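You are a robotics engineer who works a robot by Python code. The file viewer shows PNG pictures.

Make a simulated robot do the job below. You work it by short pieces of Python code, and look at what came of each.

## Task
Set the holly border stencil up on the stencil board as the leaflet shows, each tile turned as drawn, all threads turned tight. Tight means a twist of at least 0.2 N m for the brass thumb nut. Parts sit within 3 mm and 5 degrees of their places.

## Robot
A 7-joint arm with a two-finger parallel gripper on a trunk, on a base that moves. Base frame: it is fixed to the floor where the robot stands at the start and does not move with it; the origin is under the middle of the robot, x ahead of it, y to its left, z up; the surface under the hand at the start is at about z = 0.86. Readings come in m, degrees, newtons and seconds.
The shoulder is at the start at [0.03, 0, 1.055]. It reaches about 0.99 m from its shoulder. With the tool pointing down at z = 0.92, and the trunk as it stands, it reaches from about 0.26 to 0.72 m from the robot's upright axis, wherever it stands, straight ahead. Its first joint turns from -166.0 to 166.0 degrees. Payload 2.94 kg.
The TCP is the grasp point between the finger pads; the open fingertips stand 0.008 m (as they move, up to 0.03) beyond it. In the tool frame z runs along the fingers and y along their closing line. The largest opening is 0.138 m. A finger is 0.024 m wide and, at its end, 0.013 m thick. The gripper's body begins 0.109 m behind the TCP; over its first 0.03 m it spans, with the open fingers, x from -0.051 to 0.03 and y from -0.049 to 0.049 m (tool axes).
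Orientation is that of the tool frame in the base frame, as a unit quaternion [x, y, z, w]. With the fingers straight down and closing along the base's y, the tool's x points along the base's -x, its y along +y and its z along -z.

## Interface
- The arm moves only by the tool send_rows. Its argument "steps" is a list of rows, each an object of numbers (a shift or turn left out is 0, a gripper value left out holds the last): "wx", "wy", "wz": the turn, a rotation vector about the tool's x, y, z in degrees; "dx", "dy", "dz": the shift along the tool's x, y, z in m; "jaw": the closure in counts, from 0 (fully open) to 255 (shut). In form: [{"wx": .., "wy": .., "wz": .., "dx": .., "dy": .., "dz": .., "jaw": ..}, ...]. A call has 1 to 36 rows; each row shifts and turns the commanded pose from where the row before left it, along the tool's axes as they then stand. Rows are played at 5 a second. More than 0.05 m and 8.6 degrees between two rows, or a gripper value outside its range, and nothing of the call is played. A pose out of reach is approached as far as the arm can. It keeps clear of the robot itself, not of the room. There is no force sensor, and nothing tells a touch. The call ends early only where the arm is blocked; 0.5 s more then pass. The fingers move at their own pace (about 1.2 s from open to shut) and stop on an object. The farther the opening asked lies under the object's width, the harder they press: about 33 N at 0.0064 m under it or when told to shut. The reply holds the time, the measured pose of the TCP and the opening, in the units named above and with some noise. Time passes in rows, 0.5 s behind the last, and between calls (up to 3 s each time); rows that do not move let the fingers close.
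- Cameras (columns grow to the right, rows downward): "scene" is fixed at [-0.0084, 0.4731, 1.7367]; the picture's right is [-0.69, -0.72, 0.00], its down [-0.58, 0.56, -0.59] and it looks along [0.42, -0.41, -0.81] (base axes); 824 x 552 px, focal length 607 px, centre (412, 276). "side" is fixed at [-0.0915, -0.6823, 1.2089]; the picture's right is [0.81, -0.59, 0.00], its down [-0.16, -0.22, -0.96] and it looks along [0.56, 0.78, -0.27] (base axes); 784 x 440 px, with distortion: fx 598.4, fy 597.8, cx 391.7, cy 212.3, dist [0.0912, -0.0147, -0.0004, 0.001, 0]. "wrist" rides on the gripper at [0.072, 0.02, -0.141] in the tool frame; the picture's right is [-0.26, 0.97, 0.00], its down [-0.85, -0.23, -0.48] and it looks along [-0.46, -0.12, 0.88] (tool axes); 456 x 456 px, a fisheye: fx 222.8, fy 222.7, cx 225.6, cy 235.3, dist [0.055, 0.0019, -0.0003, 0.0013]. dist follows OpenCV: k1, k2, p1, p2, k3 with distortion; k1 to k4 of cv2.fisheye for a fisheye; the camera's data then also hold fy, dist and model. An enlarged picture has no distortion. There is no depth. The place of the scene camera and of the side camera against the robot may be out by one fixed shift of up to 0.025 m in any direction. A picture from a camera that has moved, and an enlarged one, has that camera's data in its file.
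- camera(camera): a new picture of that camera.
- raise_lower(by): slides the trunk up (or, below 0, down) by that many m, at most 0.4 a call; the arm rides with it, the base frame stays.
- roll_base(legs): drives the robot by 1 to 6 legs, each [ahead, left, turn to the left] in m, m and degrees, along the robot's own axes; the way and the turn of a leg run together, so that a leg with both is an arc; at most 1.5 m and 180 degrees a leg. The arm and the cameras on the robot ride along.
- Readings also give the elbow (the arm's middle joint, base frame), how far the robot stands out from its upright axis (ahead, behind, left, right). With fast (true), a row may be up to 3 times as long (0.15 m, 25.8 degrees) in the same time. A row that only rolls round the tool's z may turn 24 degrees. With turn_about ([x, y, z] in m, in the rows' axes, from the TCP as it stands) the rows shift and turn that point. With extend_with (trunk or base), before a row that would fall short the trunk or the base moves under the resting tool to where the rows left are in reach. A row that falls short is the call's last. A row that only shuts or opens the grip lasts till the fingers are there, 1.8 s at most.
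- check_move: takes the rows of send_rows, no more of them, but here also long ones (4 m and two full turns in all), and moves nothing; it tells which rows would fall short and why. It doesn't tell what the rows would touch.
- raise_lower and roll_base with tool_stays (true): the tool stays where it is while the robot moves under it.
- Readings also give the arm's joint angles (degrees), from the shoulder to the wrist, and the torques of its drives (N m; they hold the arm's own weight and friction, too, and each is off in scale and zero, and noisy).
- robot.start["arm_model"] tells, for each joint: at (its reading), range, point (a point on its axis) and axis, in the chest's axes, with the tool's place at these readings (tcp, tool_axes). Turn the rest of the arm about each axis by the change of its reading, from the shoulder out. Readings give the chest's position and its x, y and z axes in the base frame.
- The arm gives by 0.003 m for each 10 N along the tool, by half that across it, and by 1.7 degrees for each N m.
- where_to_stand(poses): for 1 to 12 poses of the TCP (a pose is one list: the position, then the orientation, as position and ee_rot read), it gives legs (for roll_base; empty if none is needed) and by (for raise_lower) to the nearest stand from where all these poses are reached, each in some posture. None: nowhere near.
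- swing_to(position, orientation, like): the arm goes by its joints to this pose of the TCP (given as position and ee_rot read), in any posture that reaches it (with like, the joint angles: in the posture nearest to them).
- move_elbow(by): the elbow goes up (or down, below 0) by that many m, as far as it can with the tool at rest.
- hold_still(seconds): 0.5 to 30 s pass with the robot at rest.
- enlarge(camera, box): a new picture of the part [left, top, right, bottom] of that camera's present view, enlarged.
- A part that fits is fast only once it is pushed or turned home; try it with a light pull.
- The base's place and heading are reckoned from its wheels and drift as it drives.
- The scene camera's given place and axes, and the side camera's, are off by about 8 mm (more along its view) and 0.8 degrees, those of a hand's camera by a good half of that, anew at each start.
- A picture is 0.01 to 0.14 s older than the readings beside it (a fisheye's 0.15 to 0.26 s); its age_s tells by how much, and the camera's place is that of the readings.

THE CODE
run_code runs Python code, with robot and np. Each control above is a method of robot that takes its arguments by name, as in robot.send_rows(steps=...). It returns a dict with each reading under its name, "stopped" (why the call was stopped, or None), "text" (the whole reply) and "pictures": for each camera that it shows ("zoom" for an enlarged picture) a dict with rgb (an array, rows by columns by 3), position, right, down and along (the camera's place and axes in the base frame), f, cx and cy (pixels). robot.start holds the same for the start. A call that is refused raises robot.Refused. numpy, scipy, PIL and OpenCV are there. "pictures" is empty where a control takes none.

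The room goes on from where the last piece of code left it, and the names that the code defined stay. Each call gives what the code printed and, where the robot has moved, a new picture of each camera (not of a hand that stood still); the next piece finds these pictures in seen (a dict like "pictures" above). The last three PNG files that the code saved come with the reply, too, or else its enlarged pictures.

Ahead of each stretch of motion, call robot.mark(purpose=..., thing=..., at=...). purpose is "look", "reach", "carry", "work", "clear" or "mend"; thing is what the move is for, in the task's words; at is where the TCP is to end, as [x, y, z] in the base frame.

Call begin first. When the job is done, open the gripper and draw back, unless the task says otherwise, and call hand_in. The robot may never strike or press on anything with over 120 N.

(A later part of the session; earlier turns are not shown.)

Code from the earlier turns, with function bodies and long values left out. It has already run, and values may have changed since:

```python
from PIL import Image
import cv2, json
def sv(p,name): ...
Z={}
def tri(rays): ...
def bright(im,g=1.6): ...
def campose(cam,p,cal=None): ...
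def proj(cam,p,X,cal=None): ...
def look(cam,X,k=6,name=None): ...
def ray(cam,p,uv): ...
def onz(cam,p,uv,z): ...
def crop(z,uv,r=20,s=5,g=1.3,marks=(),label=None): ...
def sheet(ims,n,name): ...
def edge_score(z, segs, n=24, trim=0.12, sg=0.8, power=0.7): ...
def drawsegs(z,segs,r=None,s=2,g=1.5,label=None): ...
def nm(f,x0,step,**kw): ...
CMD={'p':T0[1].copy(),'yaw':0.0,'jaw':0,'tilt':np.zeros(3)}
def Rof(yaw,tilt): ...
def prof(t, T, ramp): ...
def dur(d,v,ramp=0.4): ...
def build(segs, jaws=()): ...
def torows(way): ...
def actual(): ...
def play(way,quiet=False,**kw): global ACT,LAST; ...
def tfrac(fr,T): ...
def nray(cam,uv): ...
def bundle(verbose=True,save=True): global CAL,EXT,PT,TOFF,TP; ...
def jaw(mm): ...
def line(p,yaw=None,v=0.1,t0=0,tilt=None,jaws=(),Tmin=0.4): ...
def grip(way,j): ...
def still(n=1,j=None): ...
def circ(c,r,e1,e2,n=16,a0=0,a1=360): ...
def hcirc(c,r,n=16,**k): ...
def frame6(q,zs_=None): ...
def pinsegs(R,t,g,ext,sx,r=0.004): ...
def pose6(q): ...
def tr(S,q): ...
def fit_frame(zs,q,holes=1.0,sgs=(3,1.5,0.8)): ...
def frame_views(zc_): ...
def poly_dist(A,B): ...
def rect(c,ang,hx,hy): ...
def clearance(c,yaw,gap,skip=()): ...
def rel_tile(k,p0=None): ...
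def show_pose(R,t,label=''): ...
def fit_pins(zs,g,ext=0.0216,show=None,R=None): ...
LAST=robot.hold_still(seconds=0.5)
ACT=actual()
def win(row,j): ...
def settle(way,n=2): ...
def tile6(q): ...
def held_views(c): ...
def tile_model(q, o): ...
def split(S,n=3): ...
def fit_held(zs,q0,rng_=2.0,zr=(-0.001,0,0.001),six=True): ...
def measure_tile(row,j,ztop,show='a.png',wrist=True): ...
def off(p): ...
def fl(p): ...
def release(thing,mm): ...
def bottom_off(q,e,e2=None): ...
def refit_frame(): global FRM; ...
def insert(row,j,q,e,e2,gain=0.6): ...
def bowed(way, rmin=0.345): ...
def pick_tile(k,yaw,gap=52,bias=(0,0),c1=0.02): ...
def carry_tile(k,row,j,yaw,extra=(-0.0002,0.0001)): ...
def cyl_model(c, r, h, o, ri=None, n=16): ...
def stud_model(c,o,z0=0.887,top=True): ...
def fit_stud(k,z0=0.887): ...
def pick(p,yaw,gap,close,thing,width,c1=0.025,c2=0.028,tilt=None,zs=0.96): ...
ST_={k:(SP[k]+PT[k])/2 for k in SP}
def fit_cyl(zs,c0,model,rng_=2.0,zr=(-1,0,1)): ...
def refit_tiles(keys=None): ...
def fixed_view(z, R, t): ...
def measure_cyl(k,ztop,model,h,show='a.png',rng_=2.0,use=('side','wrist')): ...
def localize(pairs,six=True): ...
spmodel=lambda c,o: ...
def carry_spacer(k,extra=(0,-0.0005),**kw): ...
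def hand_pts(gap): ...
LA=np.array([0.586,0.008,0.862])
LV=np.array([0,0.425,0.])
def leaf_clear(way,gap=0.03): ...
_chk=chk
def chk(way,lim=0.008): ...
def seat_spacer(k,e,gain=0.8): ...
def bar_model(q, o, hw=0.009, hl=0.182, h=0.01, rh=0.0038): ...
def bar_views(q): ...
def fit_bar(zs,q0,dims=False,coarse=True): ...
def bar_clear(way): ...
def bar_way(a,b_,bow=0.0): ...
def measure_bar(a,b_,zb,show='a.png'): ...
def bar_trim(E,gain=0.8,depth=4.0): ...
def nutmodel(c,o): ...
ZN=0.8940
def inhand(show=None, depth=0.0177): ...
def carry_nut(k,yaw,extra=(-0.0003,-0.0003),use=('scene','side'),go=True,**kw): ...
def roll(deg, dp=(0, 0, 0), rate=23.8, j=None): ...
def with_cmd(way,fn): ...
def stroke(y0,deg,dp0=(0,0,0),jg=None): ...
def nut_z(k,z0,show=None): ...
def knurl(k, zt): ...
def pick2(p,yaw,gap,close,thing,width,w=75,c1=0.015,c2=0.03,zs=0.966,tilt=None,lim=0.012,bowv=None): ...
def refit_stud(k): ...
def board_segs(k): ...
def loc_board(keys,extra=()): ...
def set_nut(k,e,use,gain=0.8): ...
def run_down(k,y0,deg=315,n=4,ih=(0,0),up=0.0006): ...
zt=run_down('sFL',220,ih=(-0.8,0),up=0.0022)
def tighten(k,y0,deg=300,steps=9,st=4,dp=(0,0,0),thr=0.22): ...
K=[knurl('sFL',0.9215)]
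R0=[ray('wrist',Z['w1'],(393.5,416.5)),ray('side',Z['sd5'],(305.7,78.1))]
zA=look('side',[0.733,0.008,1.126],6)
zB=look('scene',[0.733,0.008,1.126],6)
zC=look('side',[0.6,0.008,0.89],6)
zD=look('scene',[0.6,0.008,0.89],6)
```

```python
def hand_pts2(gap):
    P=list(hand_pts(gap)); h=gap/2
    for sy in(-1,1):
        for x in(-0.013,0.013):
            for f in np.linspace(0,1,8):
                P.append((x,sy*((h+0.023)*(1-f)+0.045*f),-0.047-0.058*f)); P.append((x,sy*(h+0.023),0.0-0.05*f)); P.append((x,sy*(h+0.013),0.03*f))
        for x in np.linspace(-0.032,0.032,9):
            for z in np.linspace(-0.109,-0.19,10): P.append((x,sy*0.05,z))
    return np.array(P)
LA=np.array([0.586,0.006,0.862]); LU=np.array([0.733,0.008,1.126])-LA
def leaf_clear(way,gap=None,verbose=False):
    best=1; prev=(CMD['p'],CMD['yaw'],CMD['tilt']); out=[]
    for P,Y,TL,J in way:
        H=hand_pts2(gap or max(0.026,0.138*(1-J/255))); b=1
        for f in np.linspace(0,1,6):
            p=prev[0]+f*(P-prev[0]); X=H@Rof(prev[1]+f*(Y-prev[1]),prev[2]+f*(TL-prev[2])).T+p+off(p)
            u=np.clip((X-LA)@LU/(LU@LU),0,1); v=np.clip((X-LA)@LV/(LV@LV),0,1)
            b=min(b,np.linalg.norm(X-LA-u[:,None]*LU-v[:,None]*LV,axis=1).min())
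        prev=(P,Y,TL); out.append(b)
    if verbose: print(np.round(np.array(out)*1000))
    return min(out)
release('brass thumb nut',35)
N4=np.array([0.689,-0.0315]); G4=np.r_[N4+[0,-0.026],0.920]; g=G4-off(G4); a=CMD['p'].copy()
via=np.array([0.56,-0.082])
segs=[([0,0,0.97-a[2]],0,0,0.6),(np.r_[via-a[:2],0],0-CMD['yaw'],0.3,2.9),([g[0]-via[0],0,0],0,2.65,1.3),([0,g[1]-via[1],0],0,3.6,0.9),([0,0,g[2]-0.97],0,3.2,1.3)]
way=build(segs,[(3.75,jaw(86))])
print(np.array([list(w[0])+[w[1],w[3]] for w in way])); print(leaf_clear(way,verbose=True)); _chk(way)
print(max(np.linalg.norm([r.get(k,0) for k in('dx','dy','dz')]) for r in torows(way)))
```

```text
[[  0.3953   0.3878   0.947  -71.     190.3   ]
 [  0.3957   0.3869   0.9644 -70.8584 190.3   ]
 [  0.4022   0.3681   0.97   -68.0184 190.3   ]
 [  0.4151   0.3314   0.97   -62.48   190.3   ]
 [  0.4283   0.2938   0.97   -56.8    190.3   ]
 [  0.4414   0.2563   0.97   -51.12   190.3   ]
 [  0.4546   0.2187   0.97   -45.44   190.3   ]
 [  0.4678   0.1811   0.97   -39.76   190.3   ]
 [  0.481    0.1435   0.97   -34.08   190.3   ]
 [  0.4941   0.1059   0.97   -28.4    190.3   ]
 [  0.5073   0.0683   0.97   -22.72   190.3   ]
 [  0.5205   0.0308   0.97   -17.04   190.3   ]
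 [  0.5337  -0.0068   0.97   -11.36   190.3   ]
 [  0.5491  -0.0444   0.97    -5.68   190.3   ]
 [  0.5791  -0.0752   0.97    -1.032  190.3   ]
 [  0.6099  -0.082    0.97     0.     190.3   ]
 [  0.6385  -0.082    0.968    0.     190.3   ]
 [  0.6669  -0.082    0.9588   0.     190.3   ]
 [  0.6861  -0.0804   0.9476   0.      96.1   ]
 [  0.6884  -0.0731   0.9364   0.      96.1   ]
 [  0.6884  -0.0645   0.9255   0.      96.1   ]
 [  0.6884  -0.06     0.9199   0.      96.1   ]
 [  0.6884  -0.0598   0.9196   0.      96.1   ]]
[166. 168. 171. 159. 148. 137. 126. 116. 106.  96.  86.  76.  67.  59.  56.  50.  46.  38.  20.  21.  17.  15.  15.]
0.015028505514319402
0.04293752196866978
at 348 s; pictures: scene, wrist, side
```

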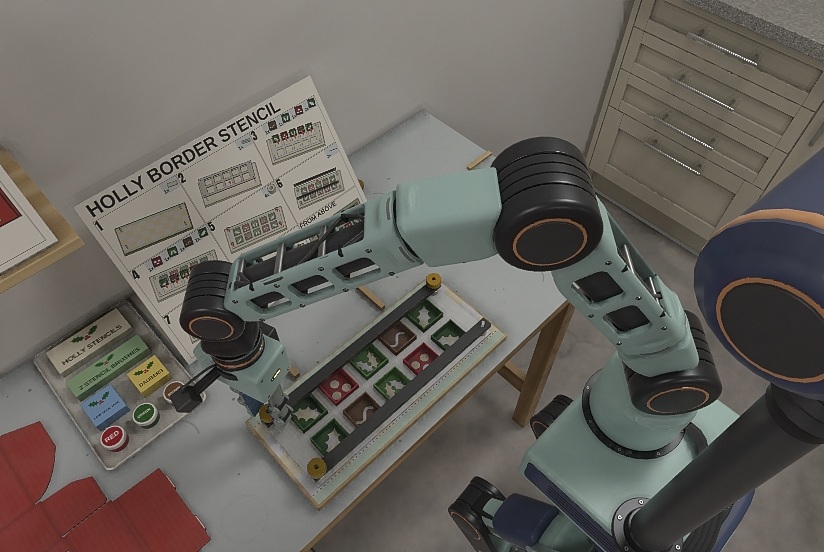

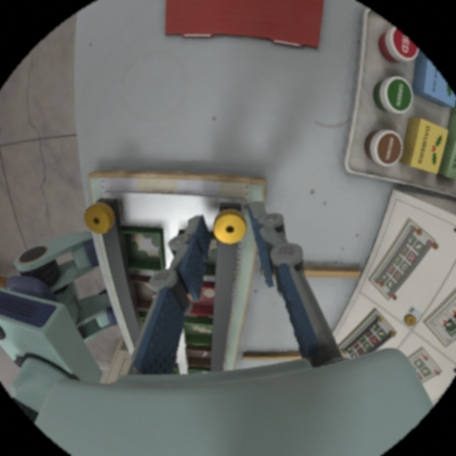

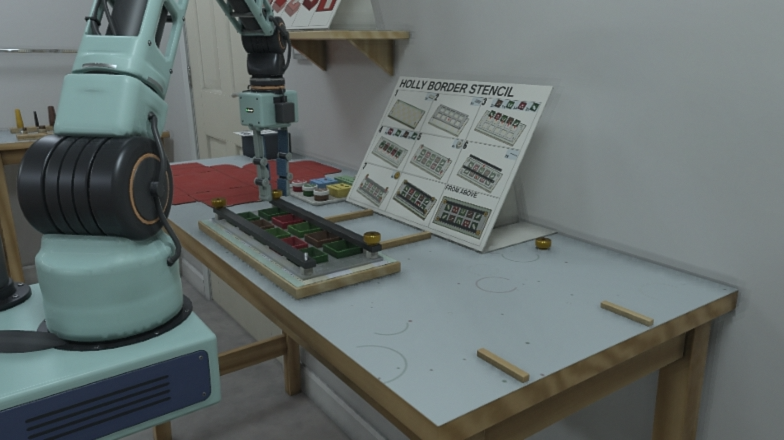

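```python
robot.mark(purpose='reach',thing='brass thumb nut',at=fl([G4[0],G4[1],ZN]))
play(settle(way,2))
z=look('wrist',np.r_[N4,0.8764],4); R,t=ACT[3],ACT[0]
S=np.concatenate([hcirc([0,0,0],0.0125,24),hcirc([0,0,0],0.0035,16)])
f=lambda q,sg:edge_score(z,S+q,n=3,trim=0.2,sg=sg)
gg=np.arange(-6,6.1,0.5)*1e-3; q=max([np.r_[N4+[a_,b_],0.8764] for a_ in gg for b_ in gg],key=lambda q:f(q,2))
q,sc=nm(lambda q:f(q,1.0),q,[0.0002,0.0002,0.0005]); print('nut in hand-camera frame',q,'in tool mm',R.T@(q-t)*1000)
zs=[look('side',CMD['p']+[0,0,-0.01],5),look('scene',CMD['p']+[0,0,0.05],3)]
sheet([drawsegs(z,S+q,r=110,s=2),bright(zs[0]['rgb'])],2,'a.png'); sv(zs[1],'b.png')
```

```text
t 352.7 cmd [ 0.6884 -0.0598  0.9196] 0.0 act-cmd mm [-0.68  1.2  -4.4 ] dyaw -0.15 tilt [-0.17 -0.19] gap 0.0863 
   q [5.4, 54.0, 0.8, 50.2, -0.8, 75.7, -4.7] tq [0.4, -22.26, 0.23, -7.99, 0.09, -0.02, -0.09] chest 1.0541
nut in hand-camera frame [ 0.6886 -0.0317  0.8761] in tool mm [-0.6379 27.0659 39.0262]
at 353 s; pictures: scene, wrist, side, a.png, b.png
```

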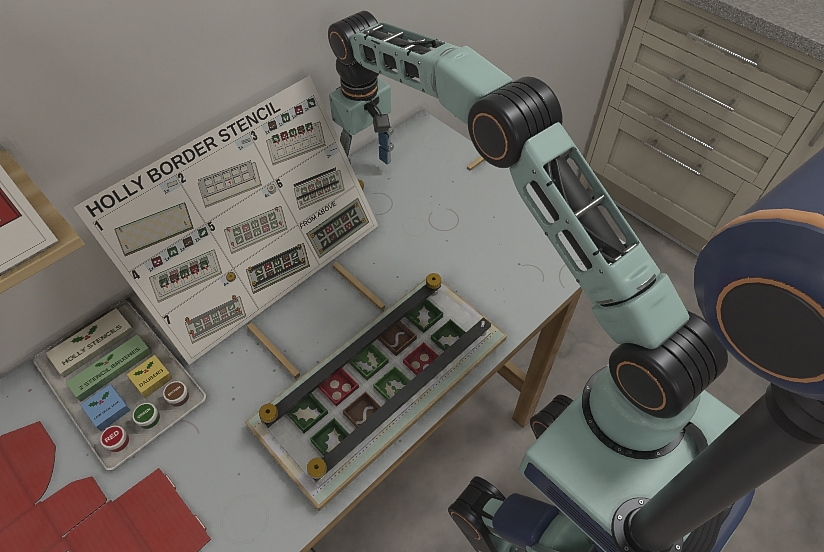

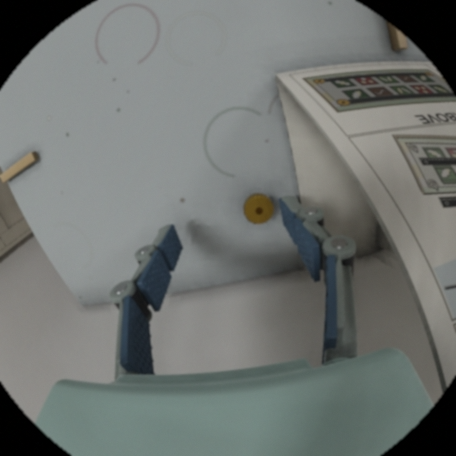

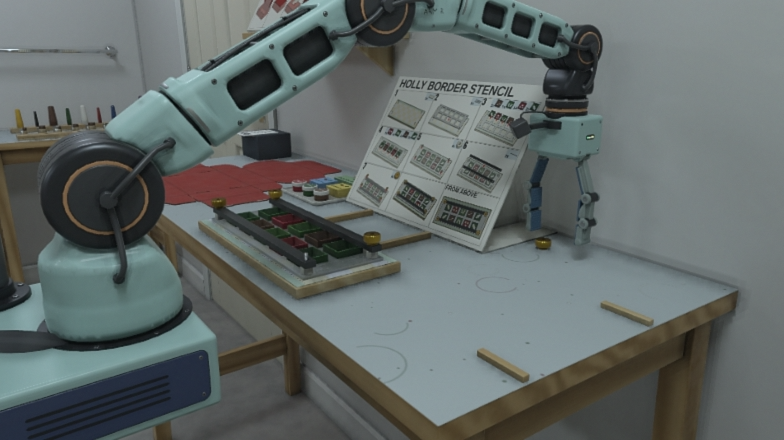

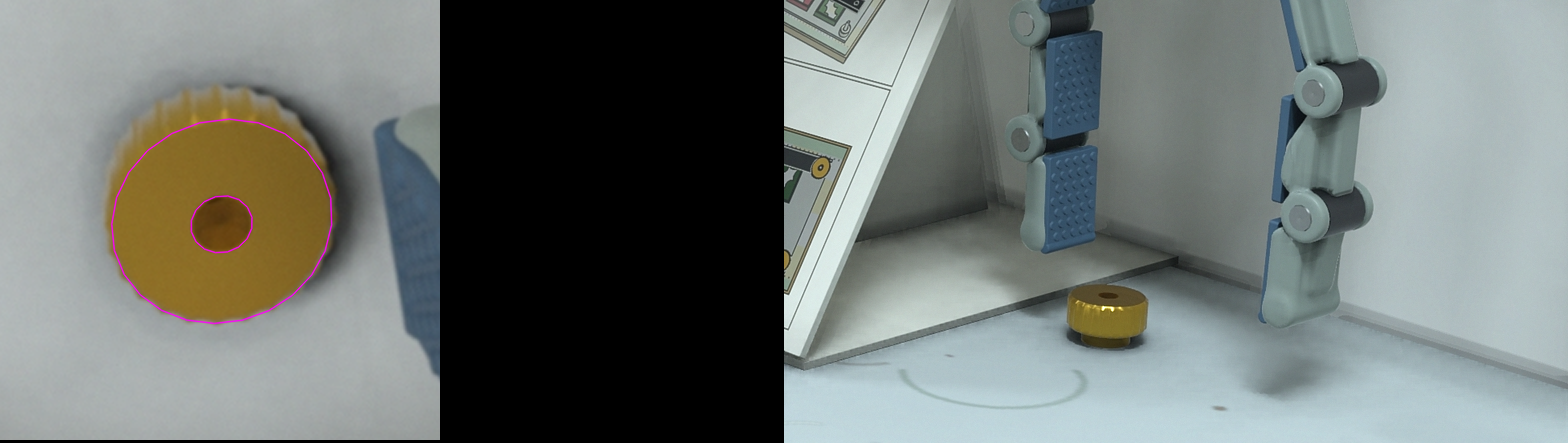

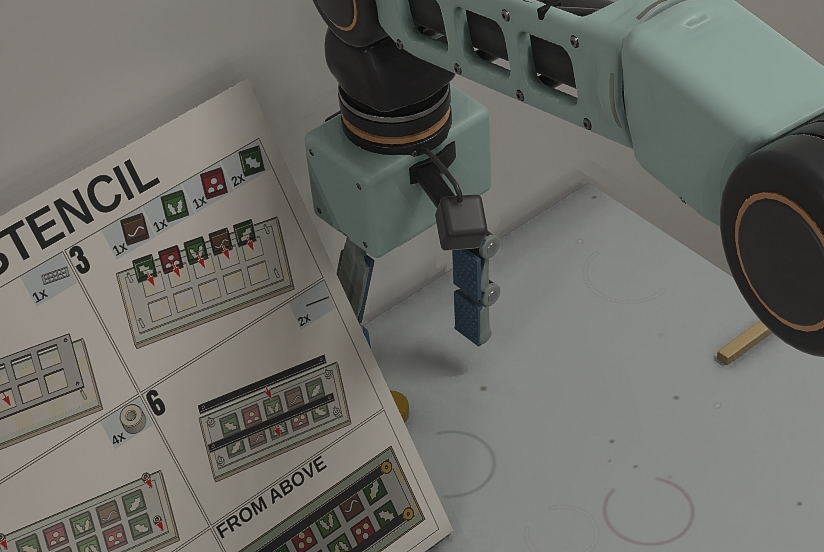

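```python
way=line(CMD['p']+[-0.0003,0.001,-0.0192],v=0.05); print(leaf_clear(way))
r=play(grip(settle(way,1),jaw(21)))
print(inhand('a.png'))
ims=refit_stud('sNR')
sv(look('side',CMD['p']+[0,0,-0.015],6),'b.png')
```

```text
0.013922916013908762
t 354.7 cmd [ 0.6881 -0.0588  0.9004] 0.0 act-cmd mm [-1.64  1.67 -4.65] dyaw -0.1 tilt [-0.13 -0.16] gap 0.0254 
   q [5.3, 54.7, 0.8, 51.9, -0.8, 73.2, -4.6] tq [0.4, -22.04, 0.19, -7.9, 0.07, -0.02, -0.07] chest 1.0541
(array([ 0.4665,  0.506 , 17.6975]), array([ 0.0177,  0.3772, 18.5582]))
sNR moved mm [ 0.0215 -0.0661]
at 355 s; pictures: scene, wrist, side, a.png, b.png
```

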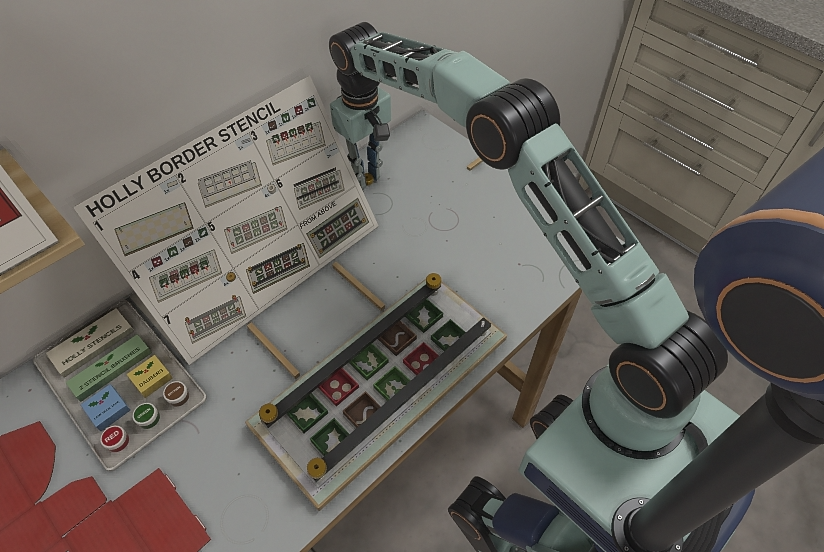

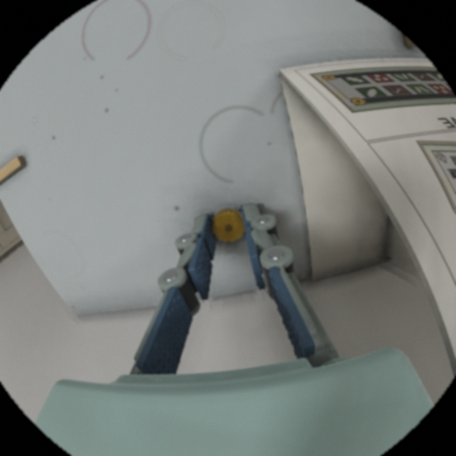

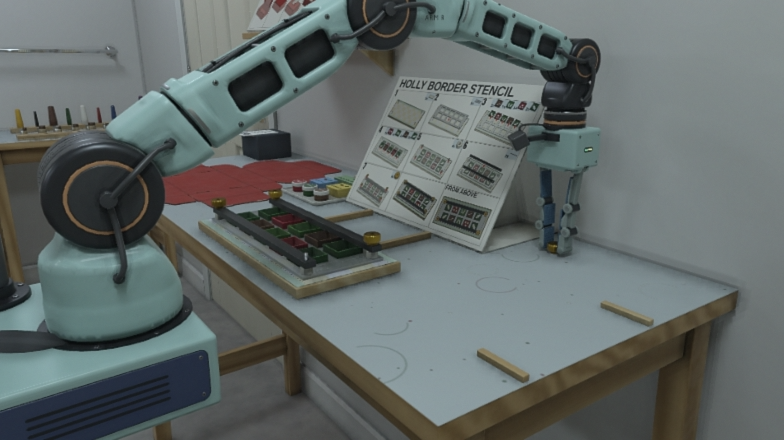

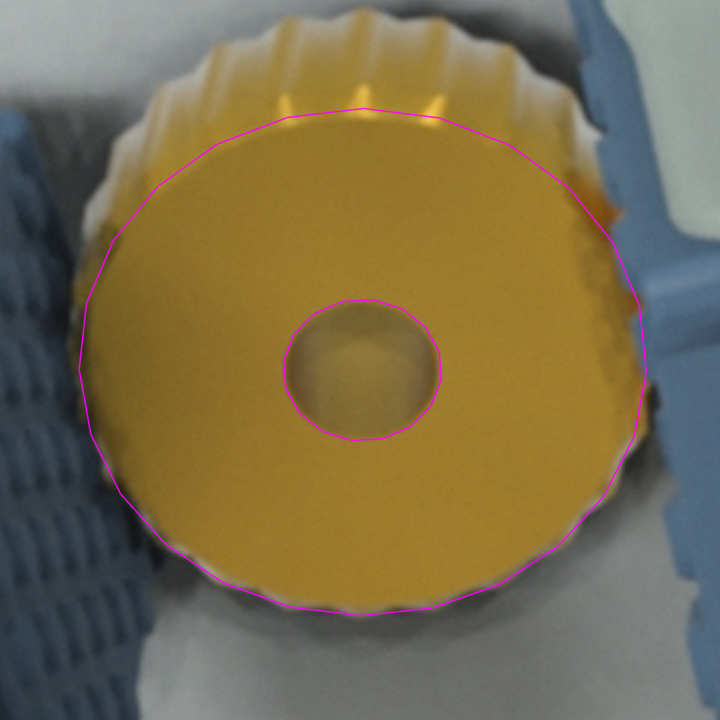

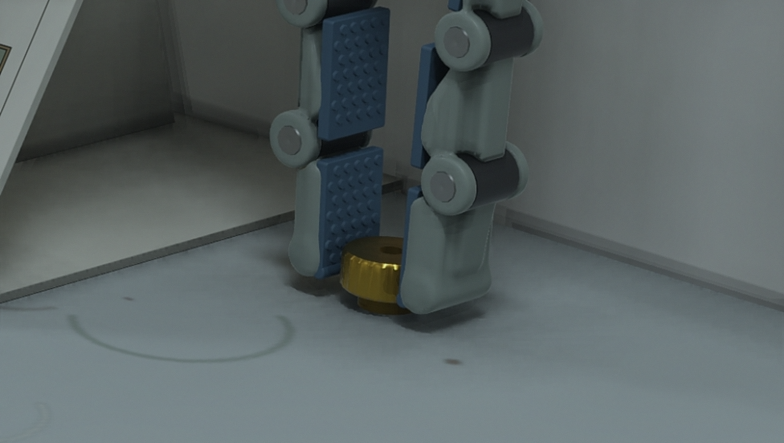

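```python
s=ST_['sNR']; p=np.r_[s[:2],0.958]; g=p-off(p)*[1,1,0]+[0.0,0.0006,0]; a=CMD['p'].copy()
segs=[([0,0,0.976-a[2]],0,0,0.95),([0,-0.018,0],0,0.25,0.7),([g[0]-a[0],0,0],0,0.5,2.9),([0,g[1]-a[1]+0.018,0],0,1.6,2.0),([0,0,0],112,0.75,3.1),([0,0,g[2]-0.976],0,3.45,0.8)]
way=build(segs); print(leaf_clear(way,verbose=True)); _chk(way)
rows=torows(way); print(max(np.linalg.norm([r.get(k,0) for k in('dx','dy','dz')]) for r in rows),max(abs(r.get('wz',0)) for r in rows))
assert leaf_clear(way)>0.012
robot.mark(purpose='carry',thing='brass thumb nut',at=fl([s[0],s[1],0.948]))
play(settle(way,2)); print([l for l in LAST['text'].split('\n') if 'joints allow' in l])
c,e=measure_cyl('sNR',0.9355,nutmodel,0.016,use=('scene','side'))
def nut_tilt(c,show='b.png'):
    zs=[look(cm,c,6) for cm in('scene','side')]; M=[nutmodel(c,campose(z['cam'],z)[1])-c for z in zs]
    q,sc=nm(lambda q:sum(edge_score(z,tr(m,np.r_[q[:3],0,q[3:]]),n=3,trim=0.2,sg=0.9,power=0.6) for z,m in zip(zs,M)),np.r_[c,0,0],[0.0002]*3+[1,1])
    q=np.r_[q[:3],0,q[3:]]; sheet([drawsegs(z,tr(m,q),r=75,s=4,g=1.7) for z,m in zip(zs,M)],2,show)
    print('tilt',q[4:],'bottom off',(tr(np.array([0,0,-0.016]),q)-ST_['sNR'])*1000); return q
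q=nut_tilt(c); print(inhand())
```

```text
[ 14.  14.  15.  23.  32.  45.  54.  70.  94. 120. 134. 149. 170. 196. 225. 257. 282. 286. 284. 282. 281. 281.]
0.01389632628696956
0.03597780827871536 8.2962963
t 360.7 cmd [0.2836 0.049  0.958 ] 112.0 act-cmd mm [-0.36  0.5  -4.09] dyaw 0.11 tilt [ 0.02 -0.12] gap 0.0254 
   q [-45.9, -13.9, -30.6, 139.9, -8.9, 52.4, -90.6] tq [0.47, -3.24, 1.16, -7.29, 0.05, 0.02, -0.05] chest 1.0539
["joints allow a turn about the tool's z of: [160.0, -150.0]"]
off mm (x,y, bottom over stud tip) [-0.37  1.69  3.26] 498
tilt [-0.7241 -0.2251] bottom off [-0.3146  1.4593  3.1488]
(array([ 0.4481,  0.6046, 17.6989]), array([-1.8534, -0.125 , 22.497 ]))
at 361 s; pictures: scene, wrist, side, a.png, b.png
```

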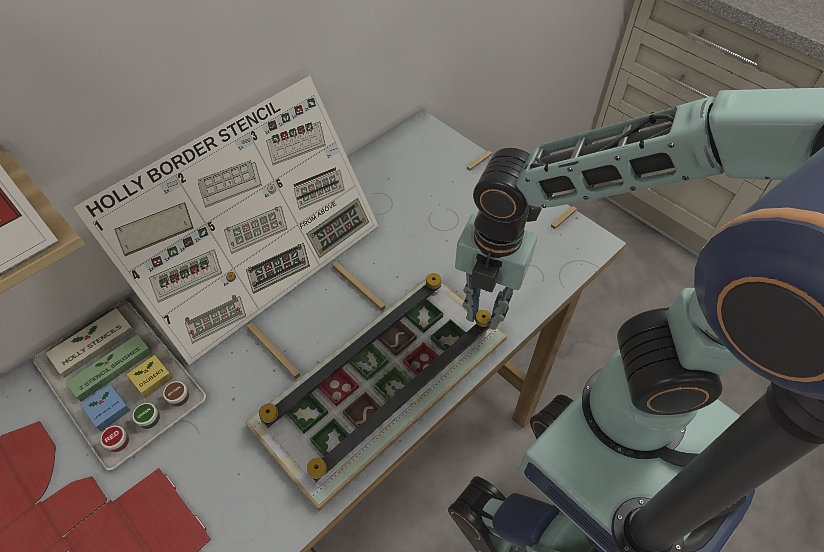

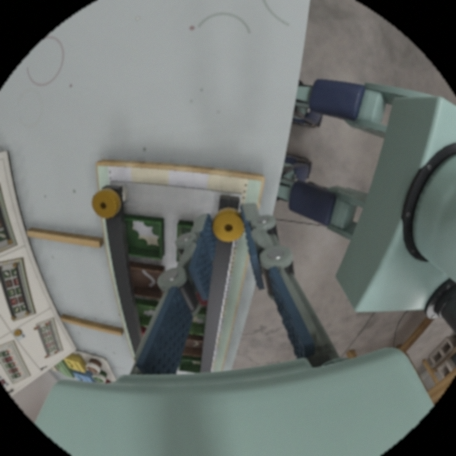

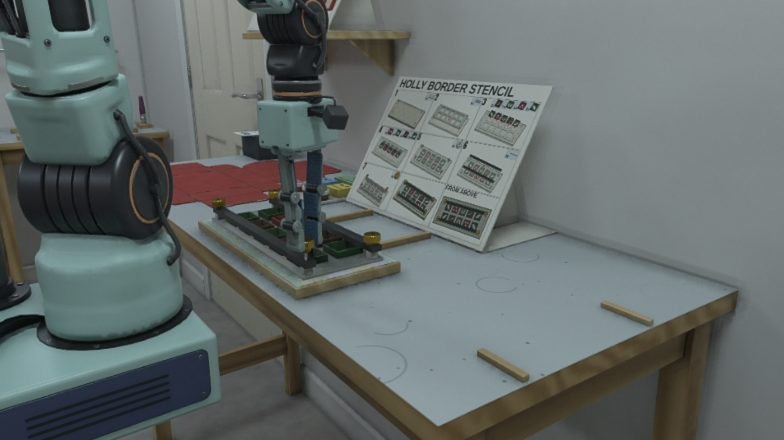

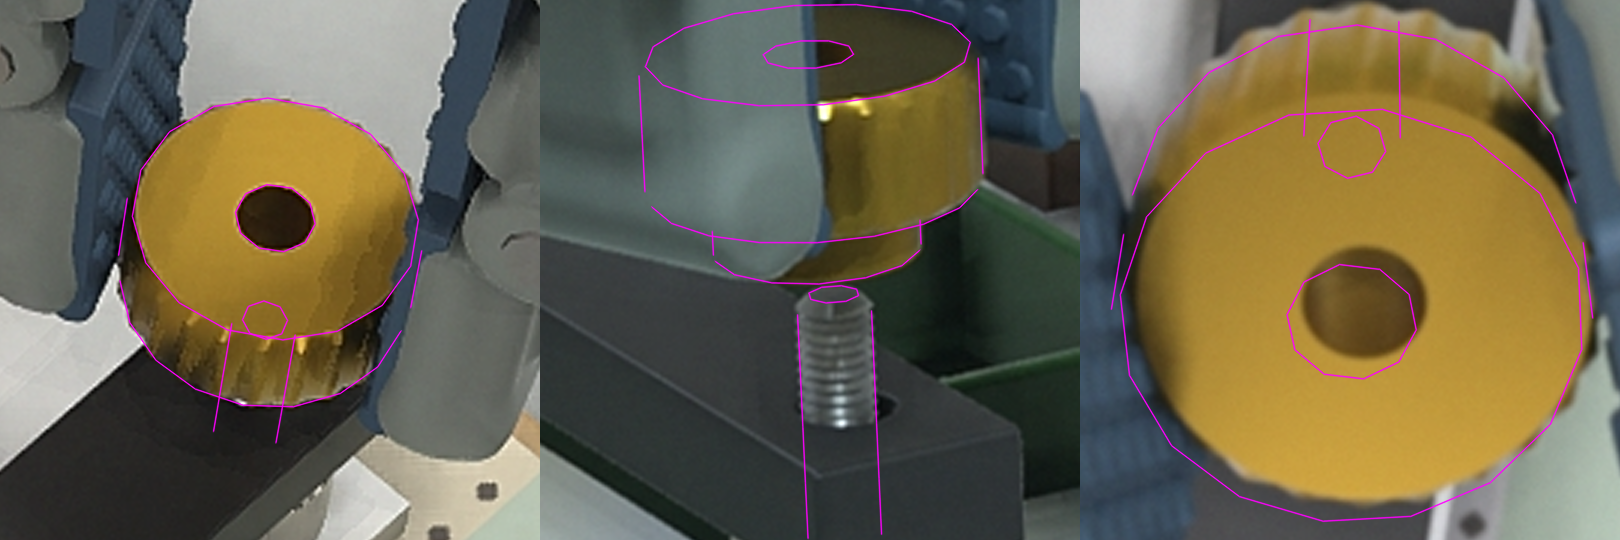

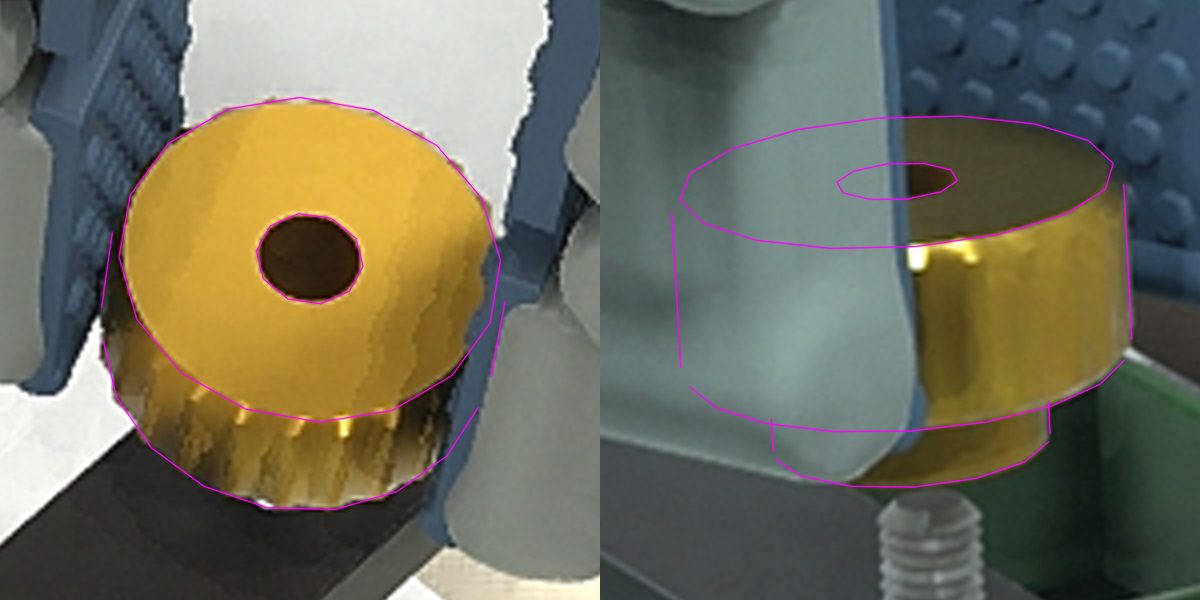

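```python
for tgt in (-130,-100,-140,190,230):
    try:
        print(tgt); _chk(roll(CMD['yaw']-tgt))
    except Exception as ex: print('ex',ex)
print(LAST['text'] if isinstance(LAST,dict) else LAST)
```

```text
-130
-100
-140
190
230
time: 360.7
position: [0.2816, 0.0515, 0.9536]
ee_rot: [0.829, -0.559, 0.0, 0.0]
finger_gap: 0.0254
joint angles: [-45.9, -13.9, -30.6, 139.9, -8.9, 52.4, -90.6]
joint torques: [0.47, -3.24, 1.16, -7.29, 0.05, 0.02, -0.05]
elbow: [0.0034, -0.0554, 1.4108]
joints allow a turn about the tool's z of: [160.0, -150.0]
trunk travel left (down, up): [-0.275, 0.179]
robot x, y, heading: [-0.001, -0.0012, -0.2]
stands out: [0.337, 0.283, 0.283, 0.283]
chest position: [-0.0002, 0.0006, 1.0539]
chest axes: [[1.0, 0.0, 0.0], [0.0, 1.0, 0.0], [0.0, 0.0, 1.0]]
at 361 s; pictures: scene, wrist, side
```

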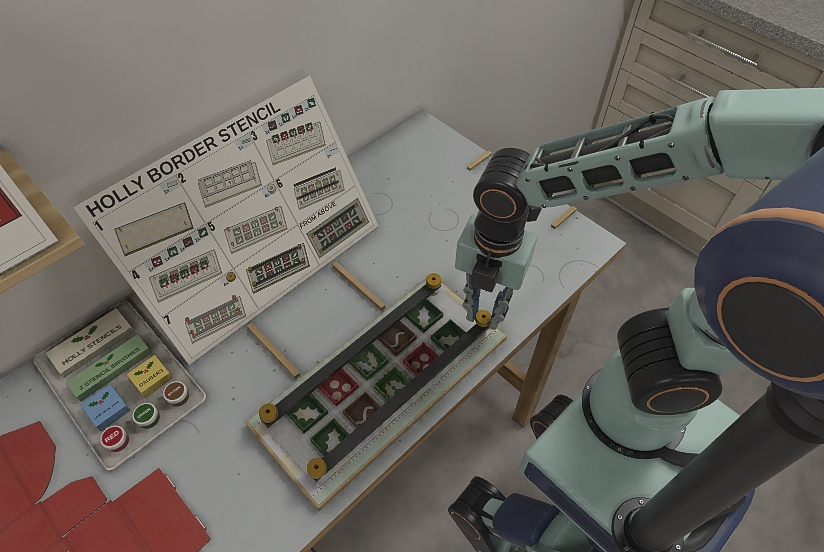

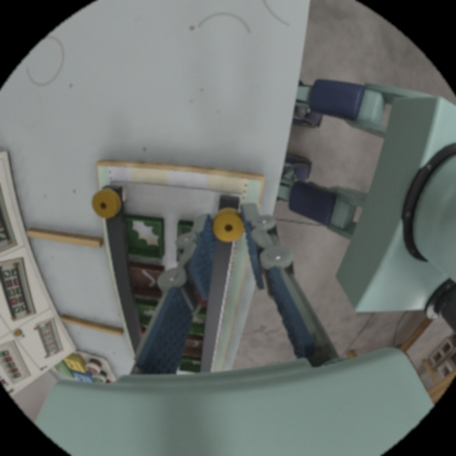

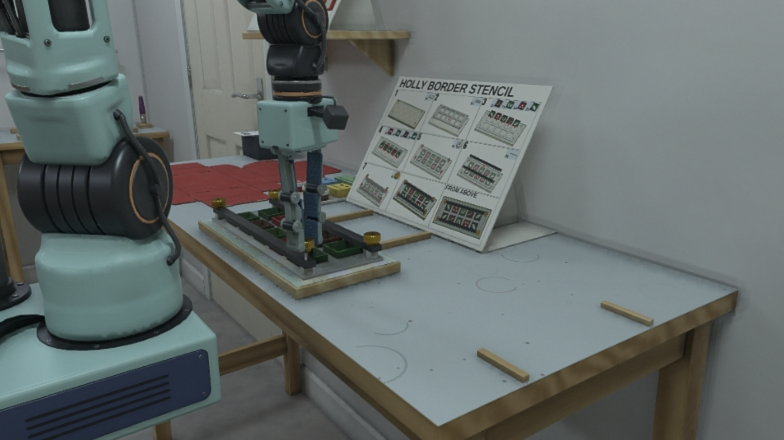

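```python
robot.mark(purpose='carry',thing='brass thumb nut',at=fl([ST_['sNR'][0],ST_['sNR'][1],0.944]))
c,e=set_nut('sNR',e,('scene','side'))
print(c,e)
```

```text
t 362.4 cmd [0.2839 0.0476 0.9488] 112.0 act-cmd mm [ 0.24  1.22 -2.99] dyaw -0.01 tilt [ 0.04 -0.03] gap 0.0254 
   q [-45.8, -12.7, -31.3, 140.6, -8.6, 50.5, -91.4] tq [0.2, -3.51, 1.33, -7.3, 0.15, -0.37, -0.07] chest 1.0539
off mm (x,y, bottom over stud tip) [-0.1   0.07 -5.49] 479
(array([ 0.5348,  0.6163, 17.6993]), array([-1.6403, -0.0607, 22.2112]))
[0.2837 0.0494 0.9256] [-0.0971  0.0739 -5.4932]
at 362 s; pictures: scene, wrist, side, a.png
```

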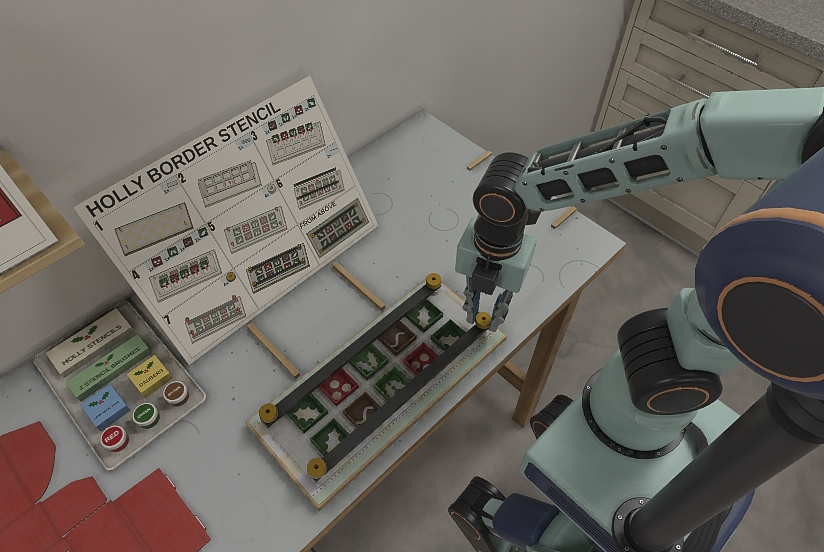

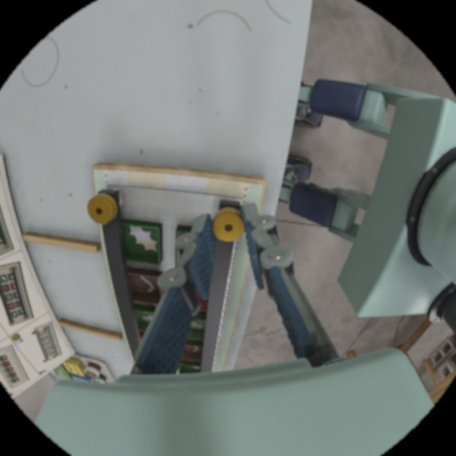

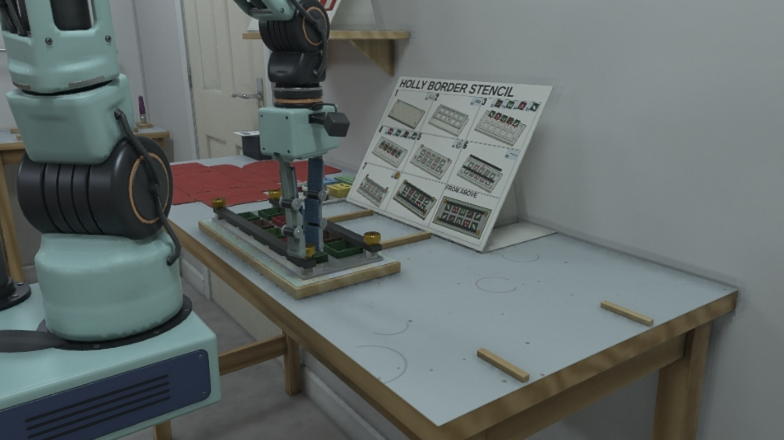

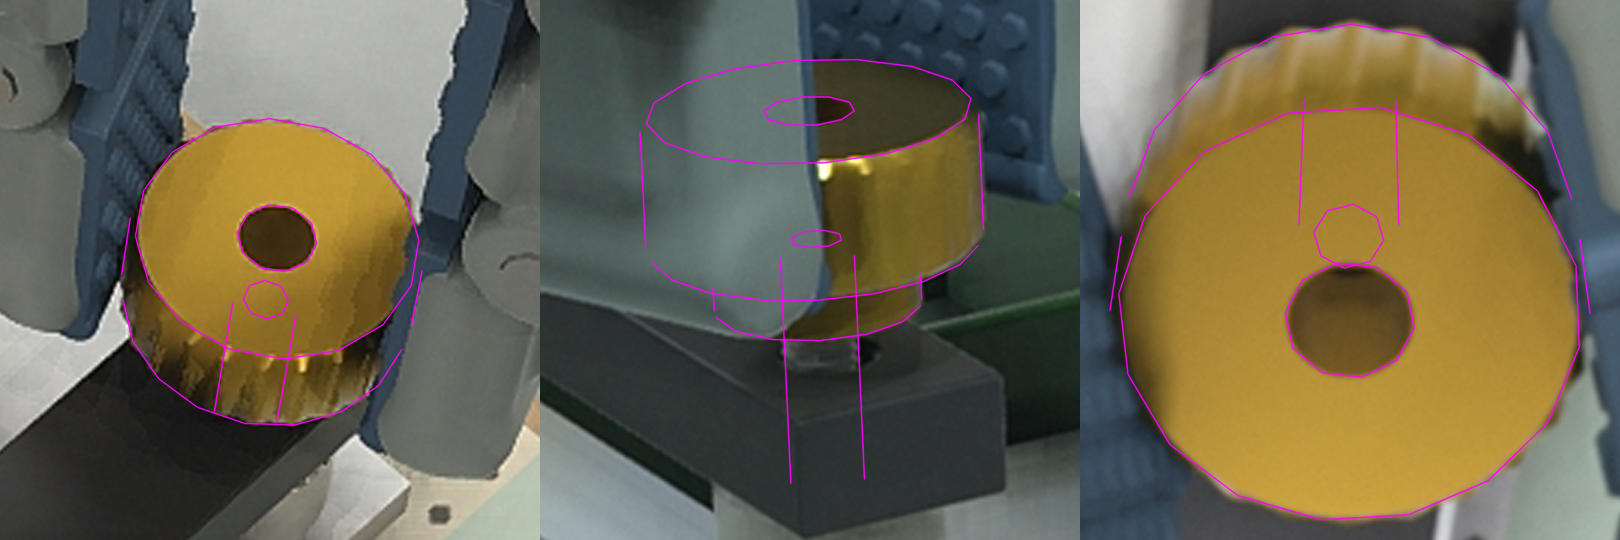

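```python
zt=run_down('sNR',187,deg=324,n=2,ih=(0.55,0.45),up=0.0006)
print(zt)
```

```text
sNR nut top 0.9256 gap over bar mm 4.0
STOPPED time: 365.4
position: [0.282, 0.0502, 0.9438]
ee_rot: [0.902, 0.431, 0.005, -0.001]
finger_gap: 0.0254
joint angles: [-19.7, -11.0, -8.1, 141.0, -1.7, 49.5, 141.8]
joint torques: [0.51, -4.4, 0.27, -6.97, -0.05, -0.01, -0.04]
elbow: [-0.002, -0.0152, 1.4161]
joints allow a turn about the tool's z of: [0.0, -360.0]
trunk travel left (down, up): [-0.275, 0.178]
robot x, y, heading: [-0.001, -0.0012, -0.2]
stands out: [0.365, 0.283, 0.283, 0.283]
chest position: [-0.0002, 0.0006, 1.054]
chest axes: [[1.0, -0.0001, 0.0], [0.0001, 1.0, -0.0001], [0.0, 0.0001, 1.0]]
stopped in row 13: the arm was blocked (arm near the robot's body); the commanded pose is now the measured one
Traceback (most recent call last):
  File "code98", line 1, in <module>
    zt=run_down('sNR',187,deg=324,n=2,ih=(0.55,0.45),up=0.0006)
  File "code88", line 13, in run_down
    try: play(way)
         ~~~~^^^^^
  File "code18", line 43, in play
    if r['stopped']: print('STOPPED',r['text']); raise RuntimeError('stopped')
                                                 ^^^^^^^^^^^^^^^^^^^^^^^^^^^^^
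RuntimeError: stopped
at 365 s; pictures: scene, wrist, side, 960_zoom.png, 961_zoom.png
```

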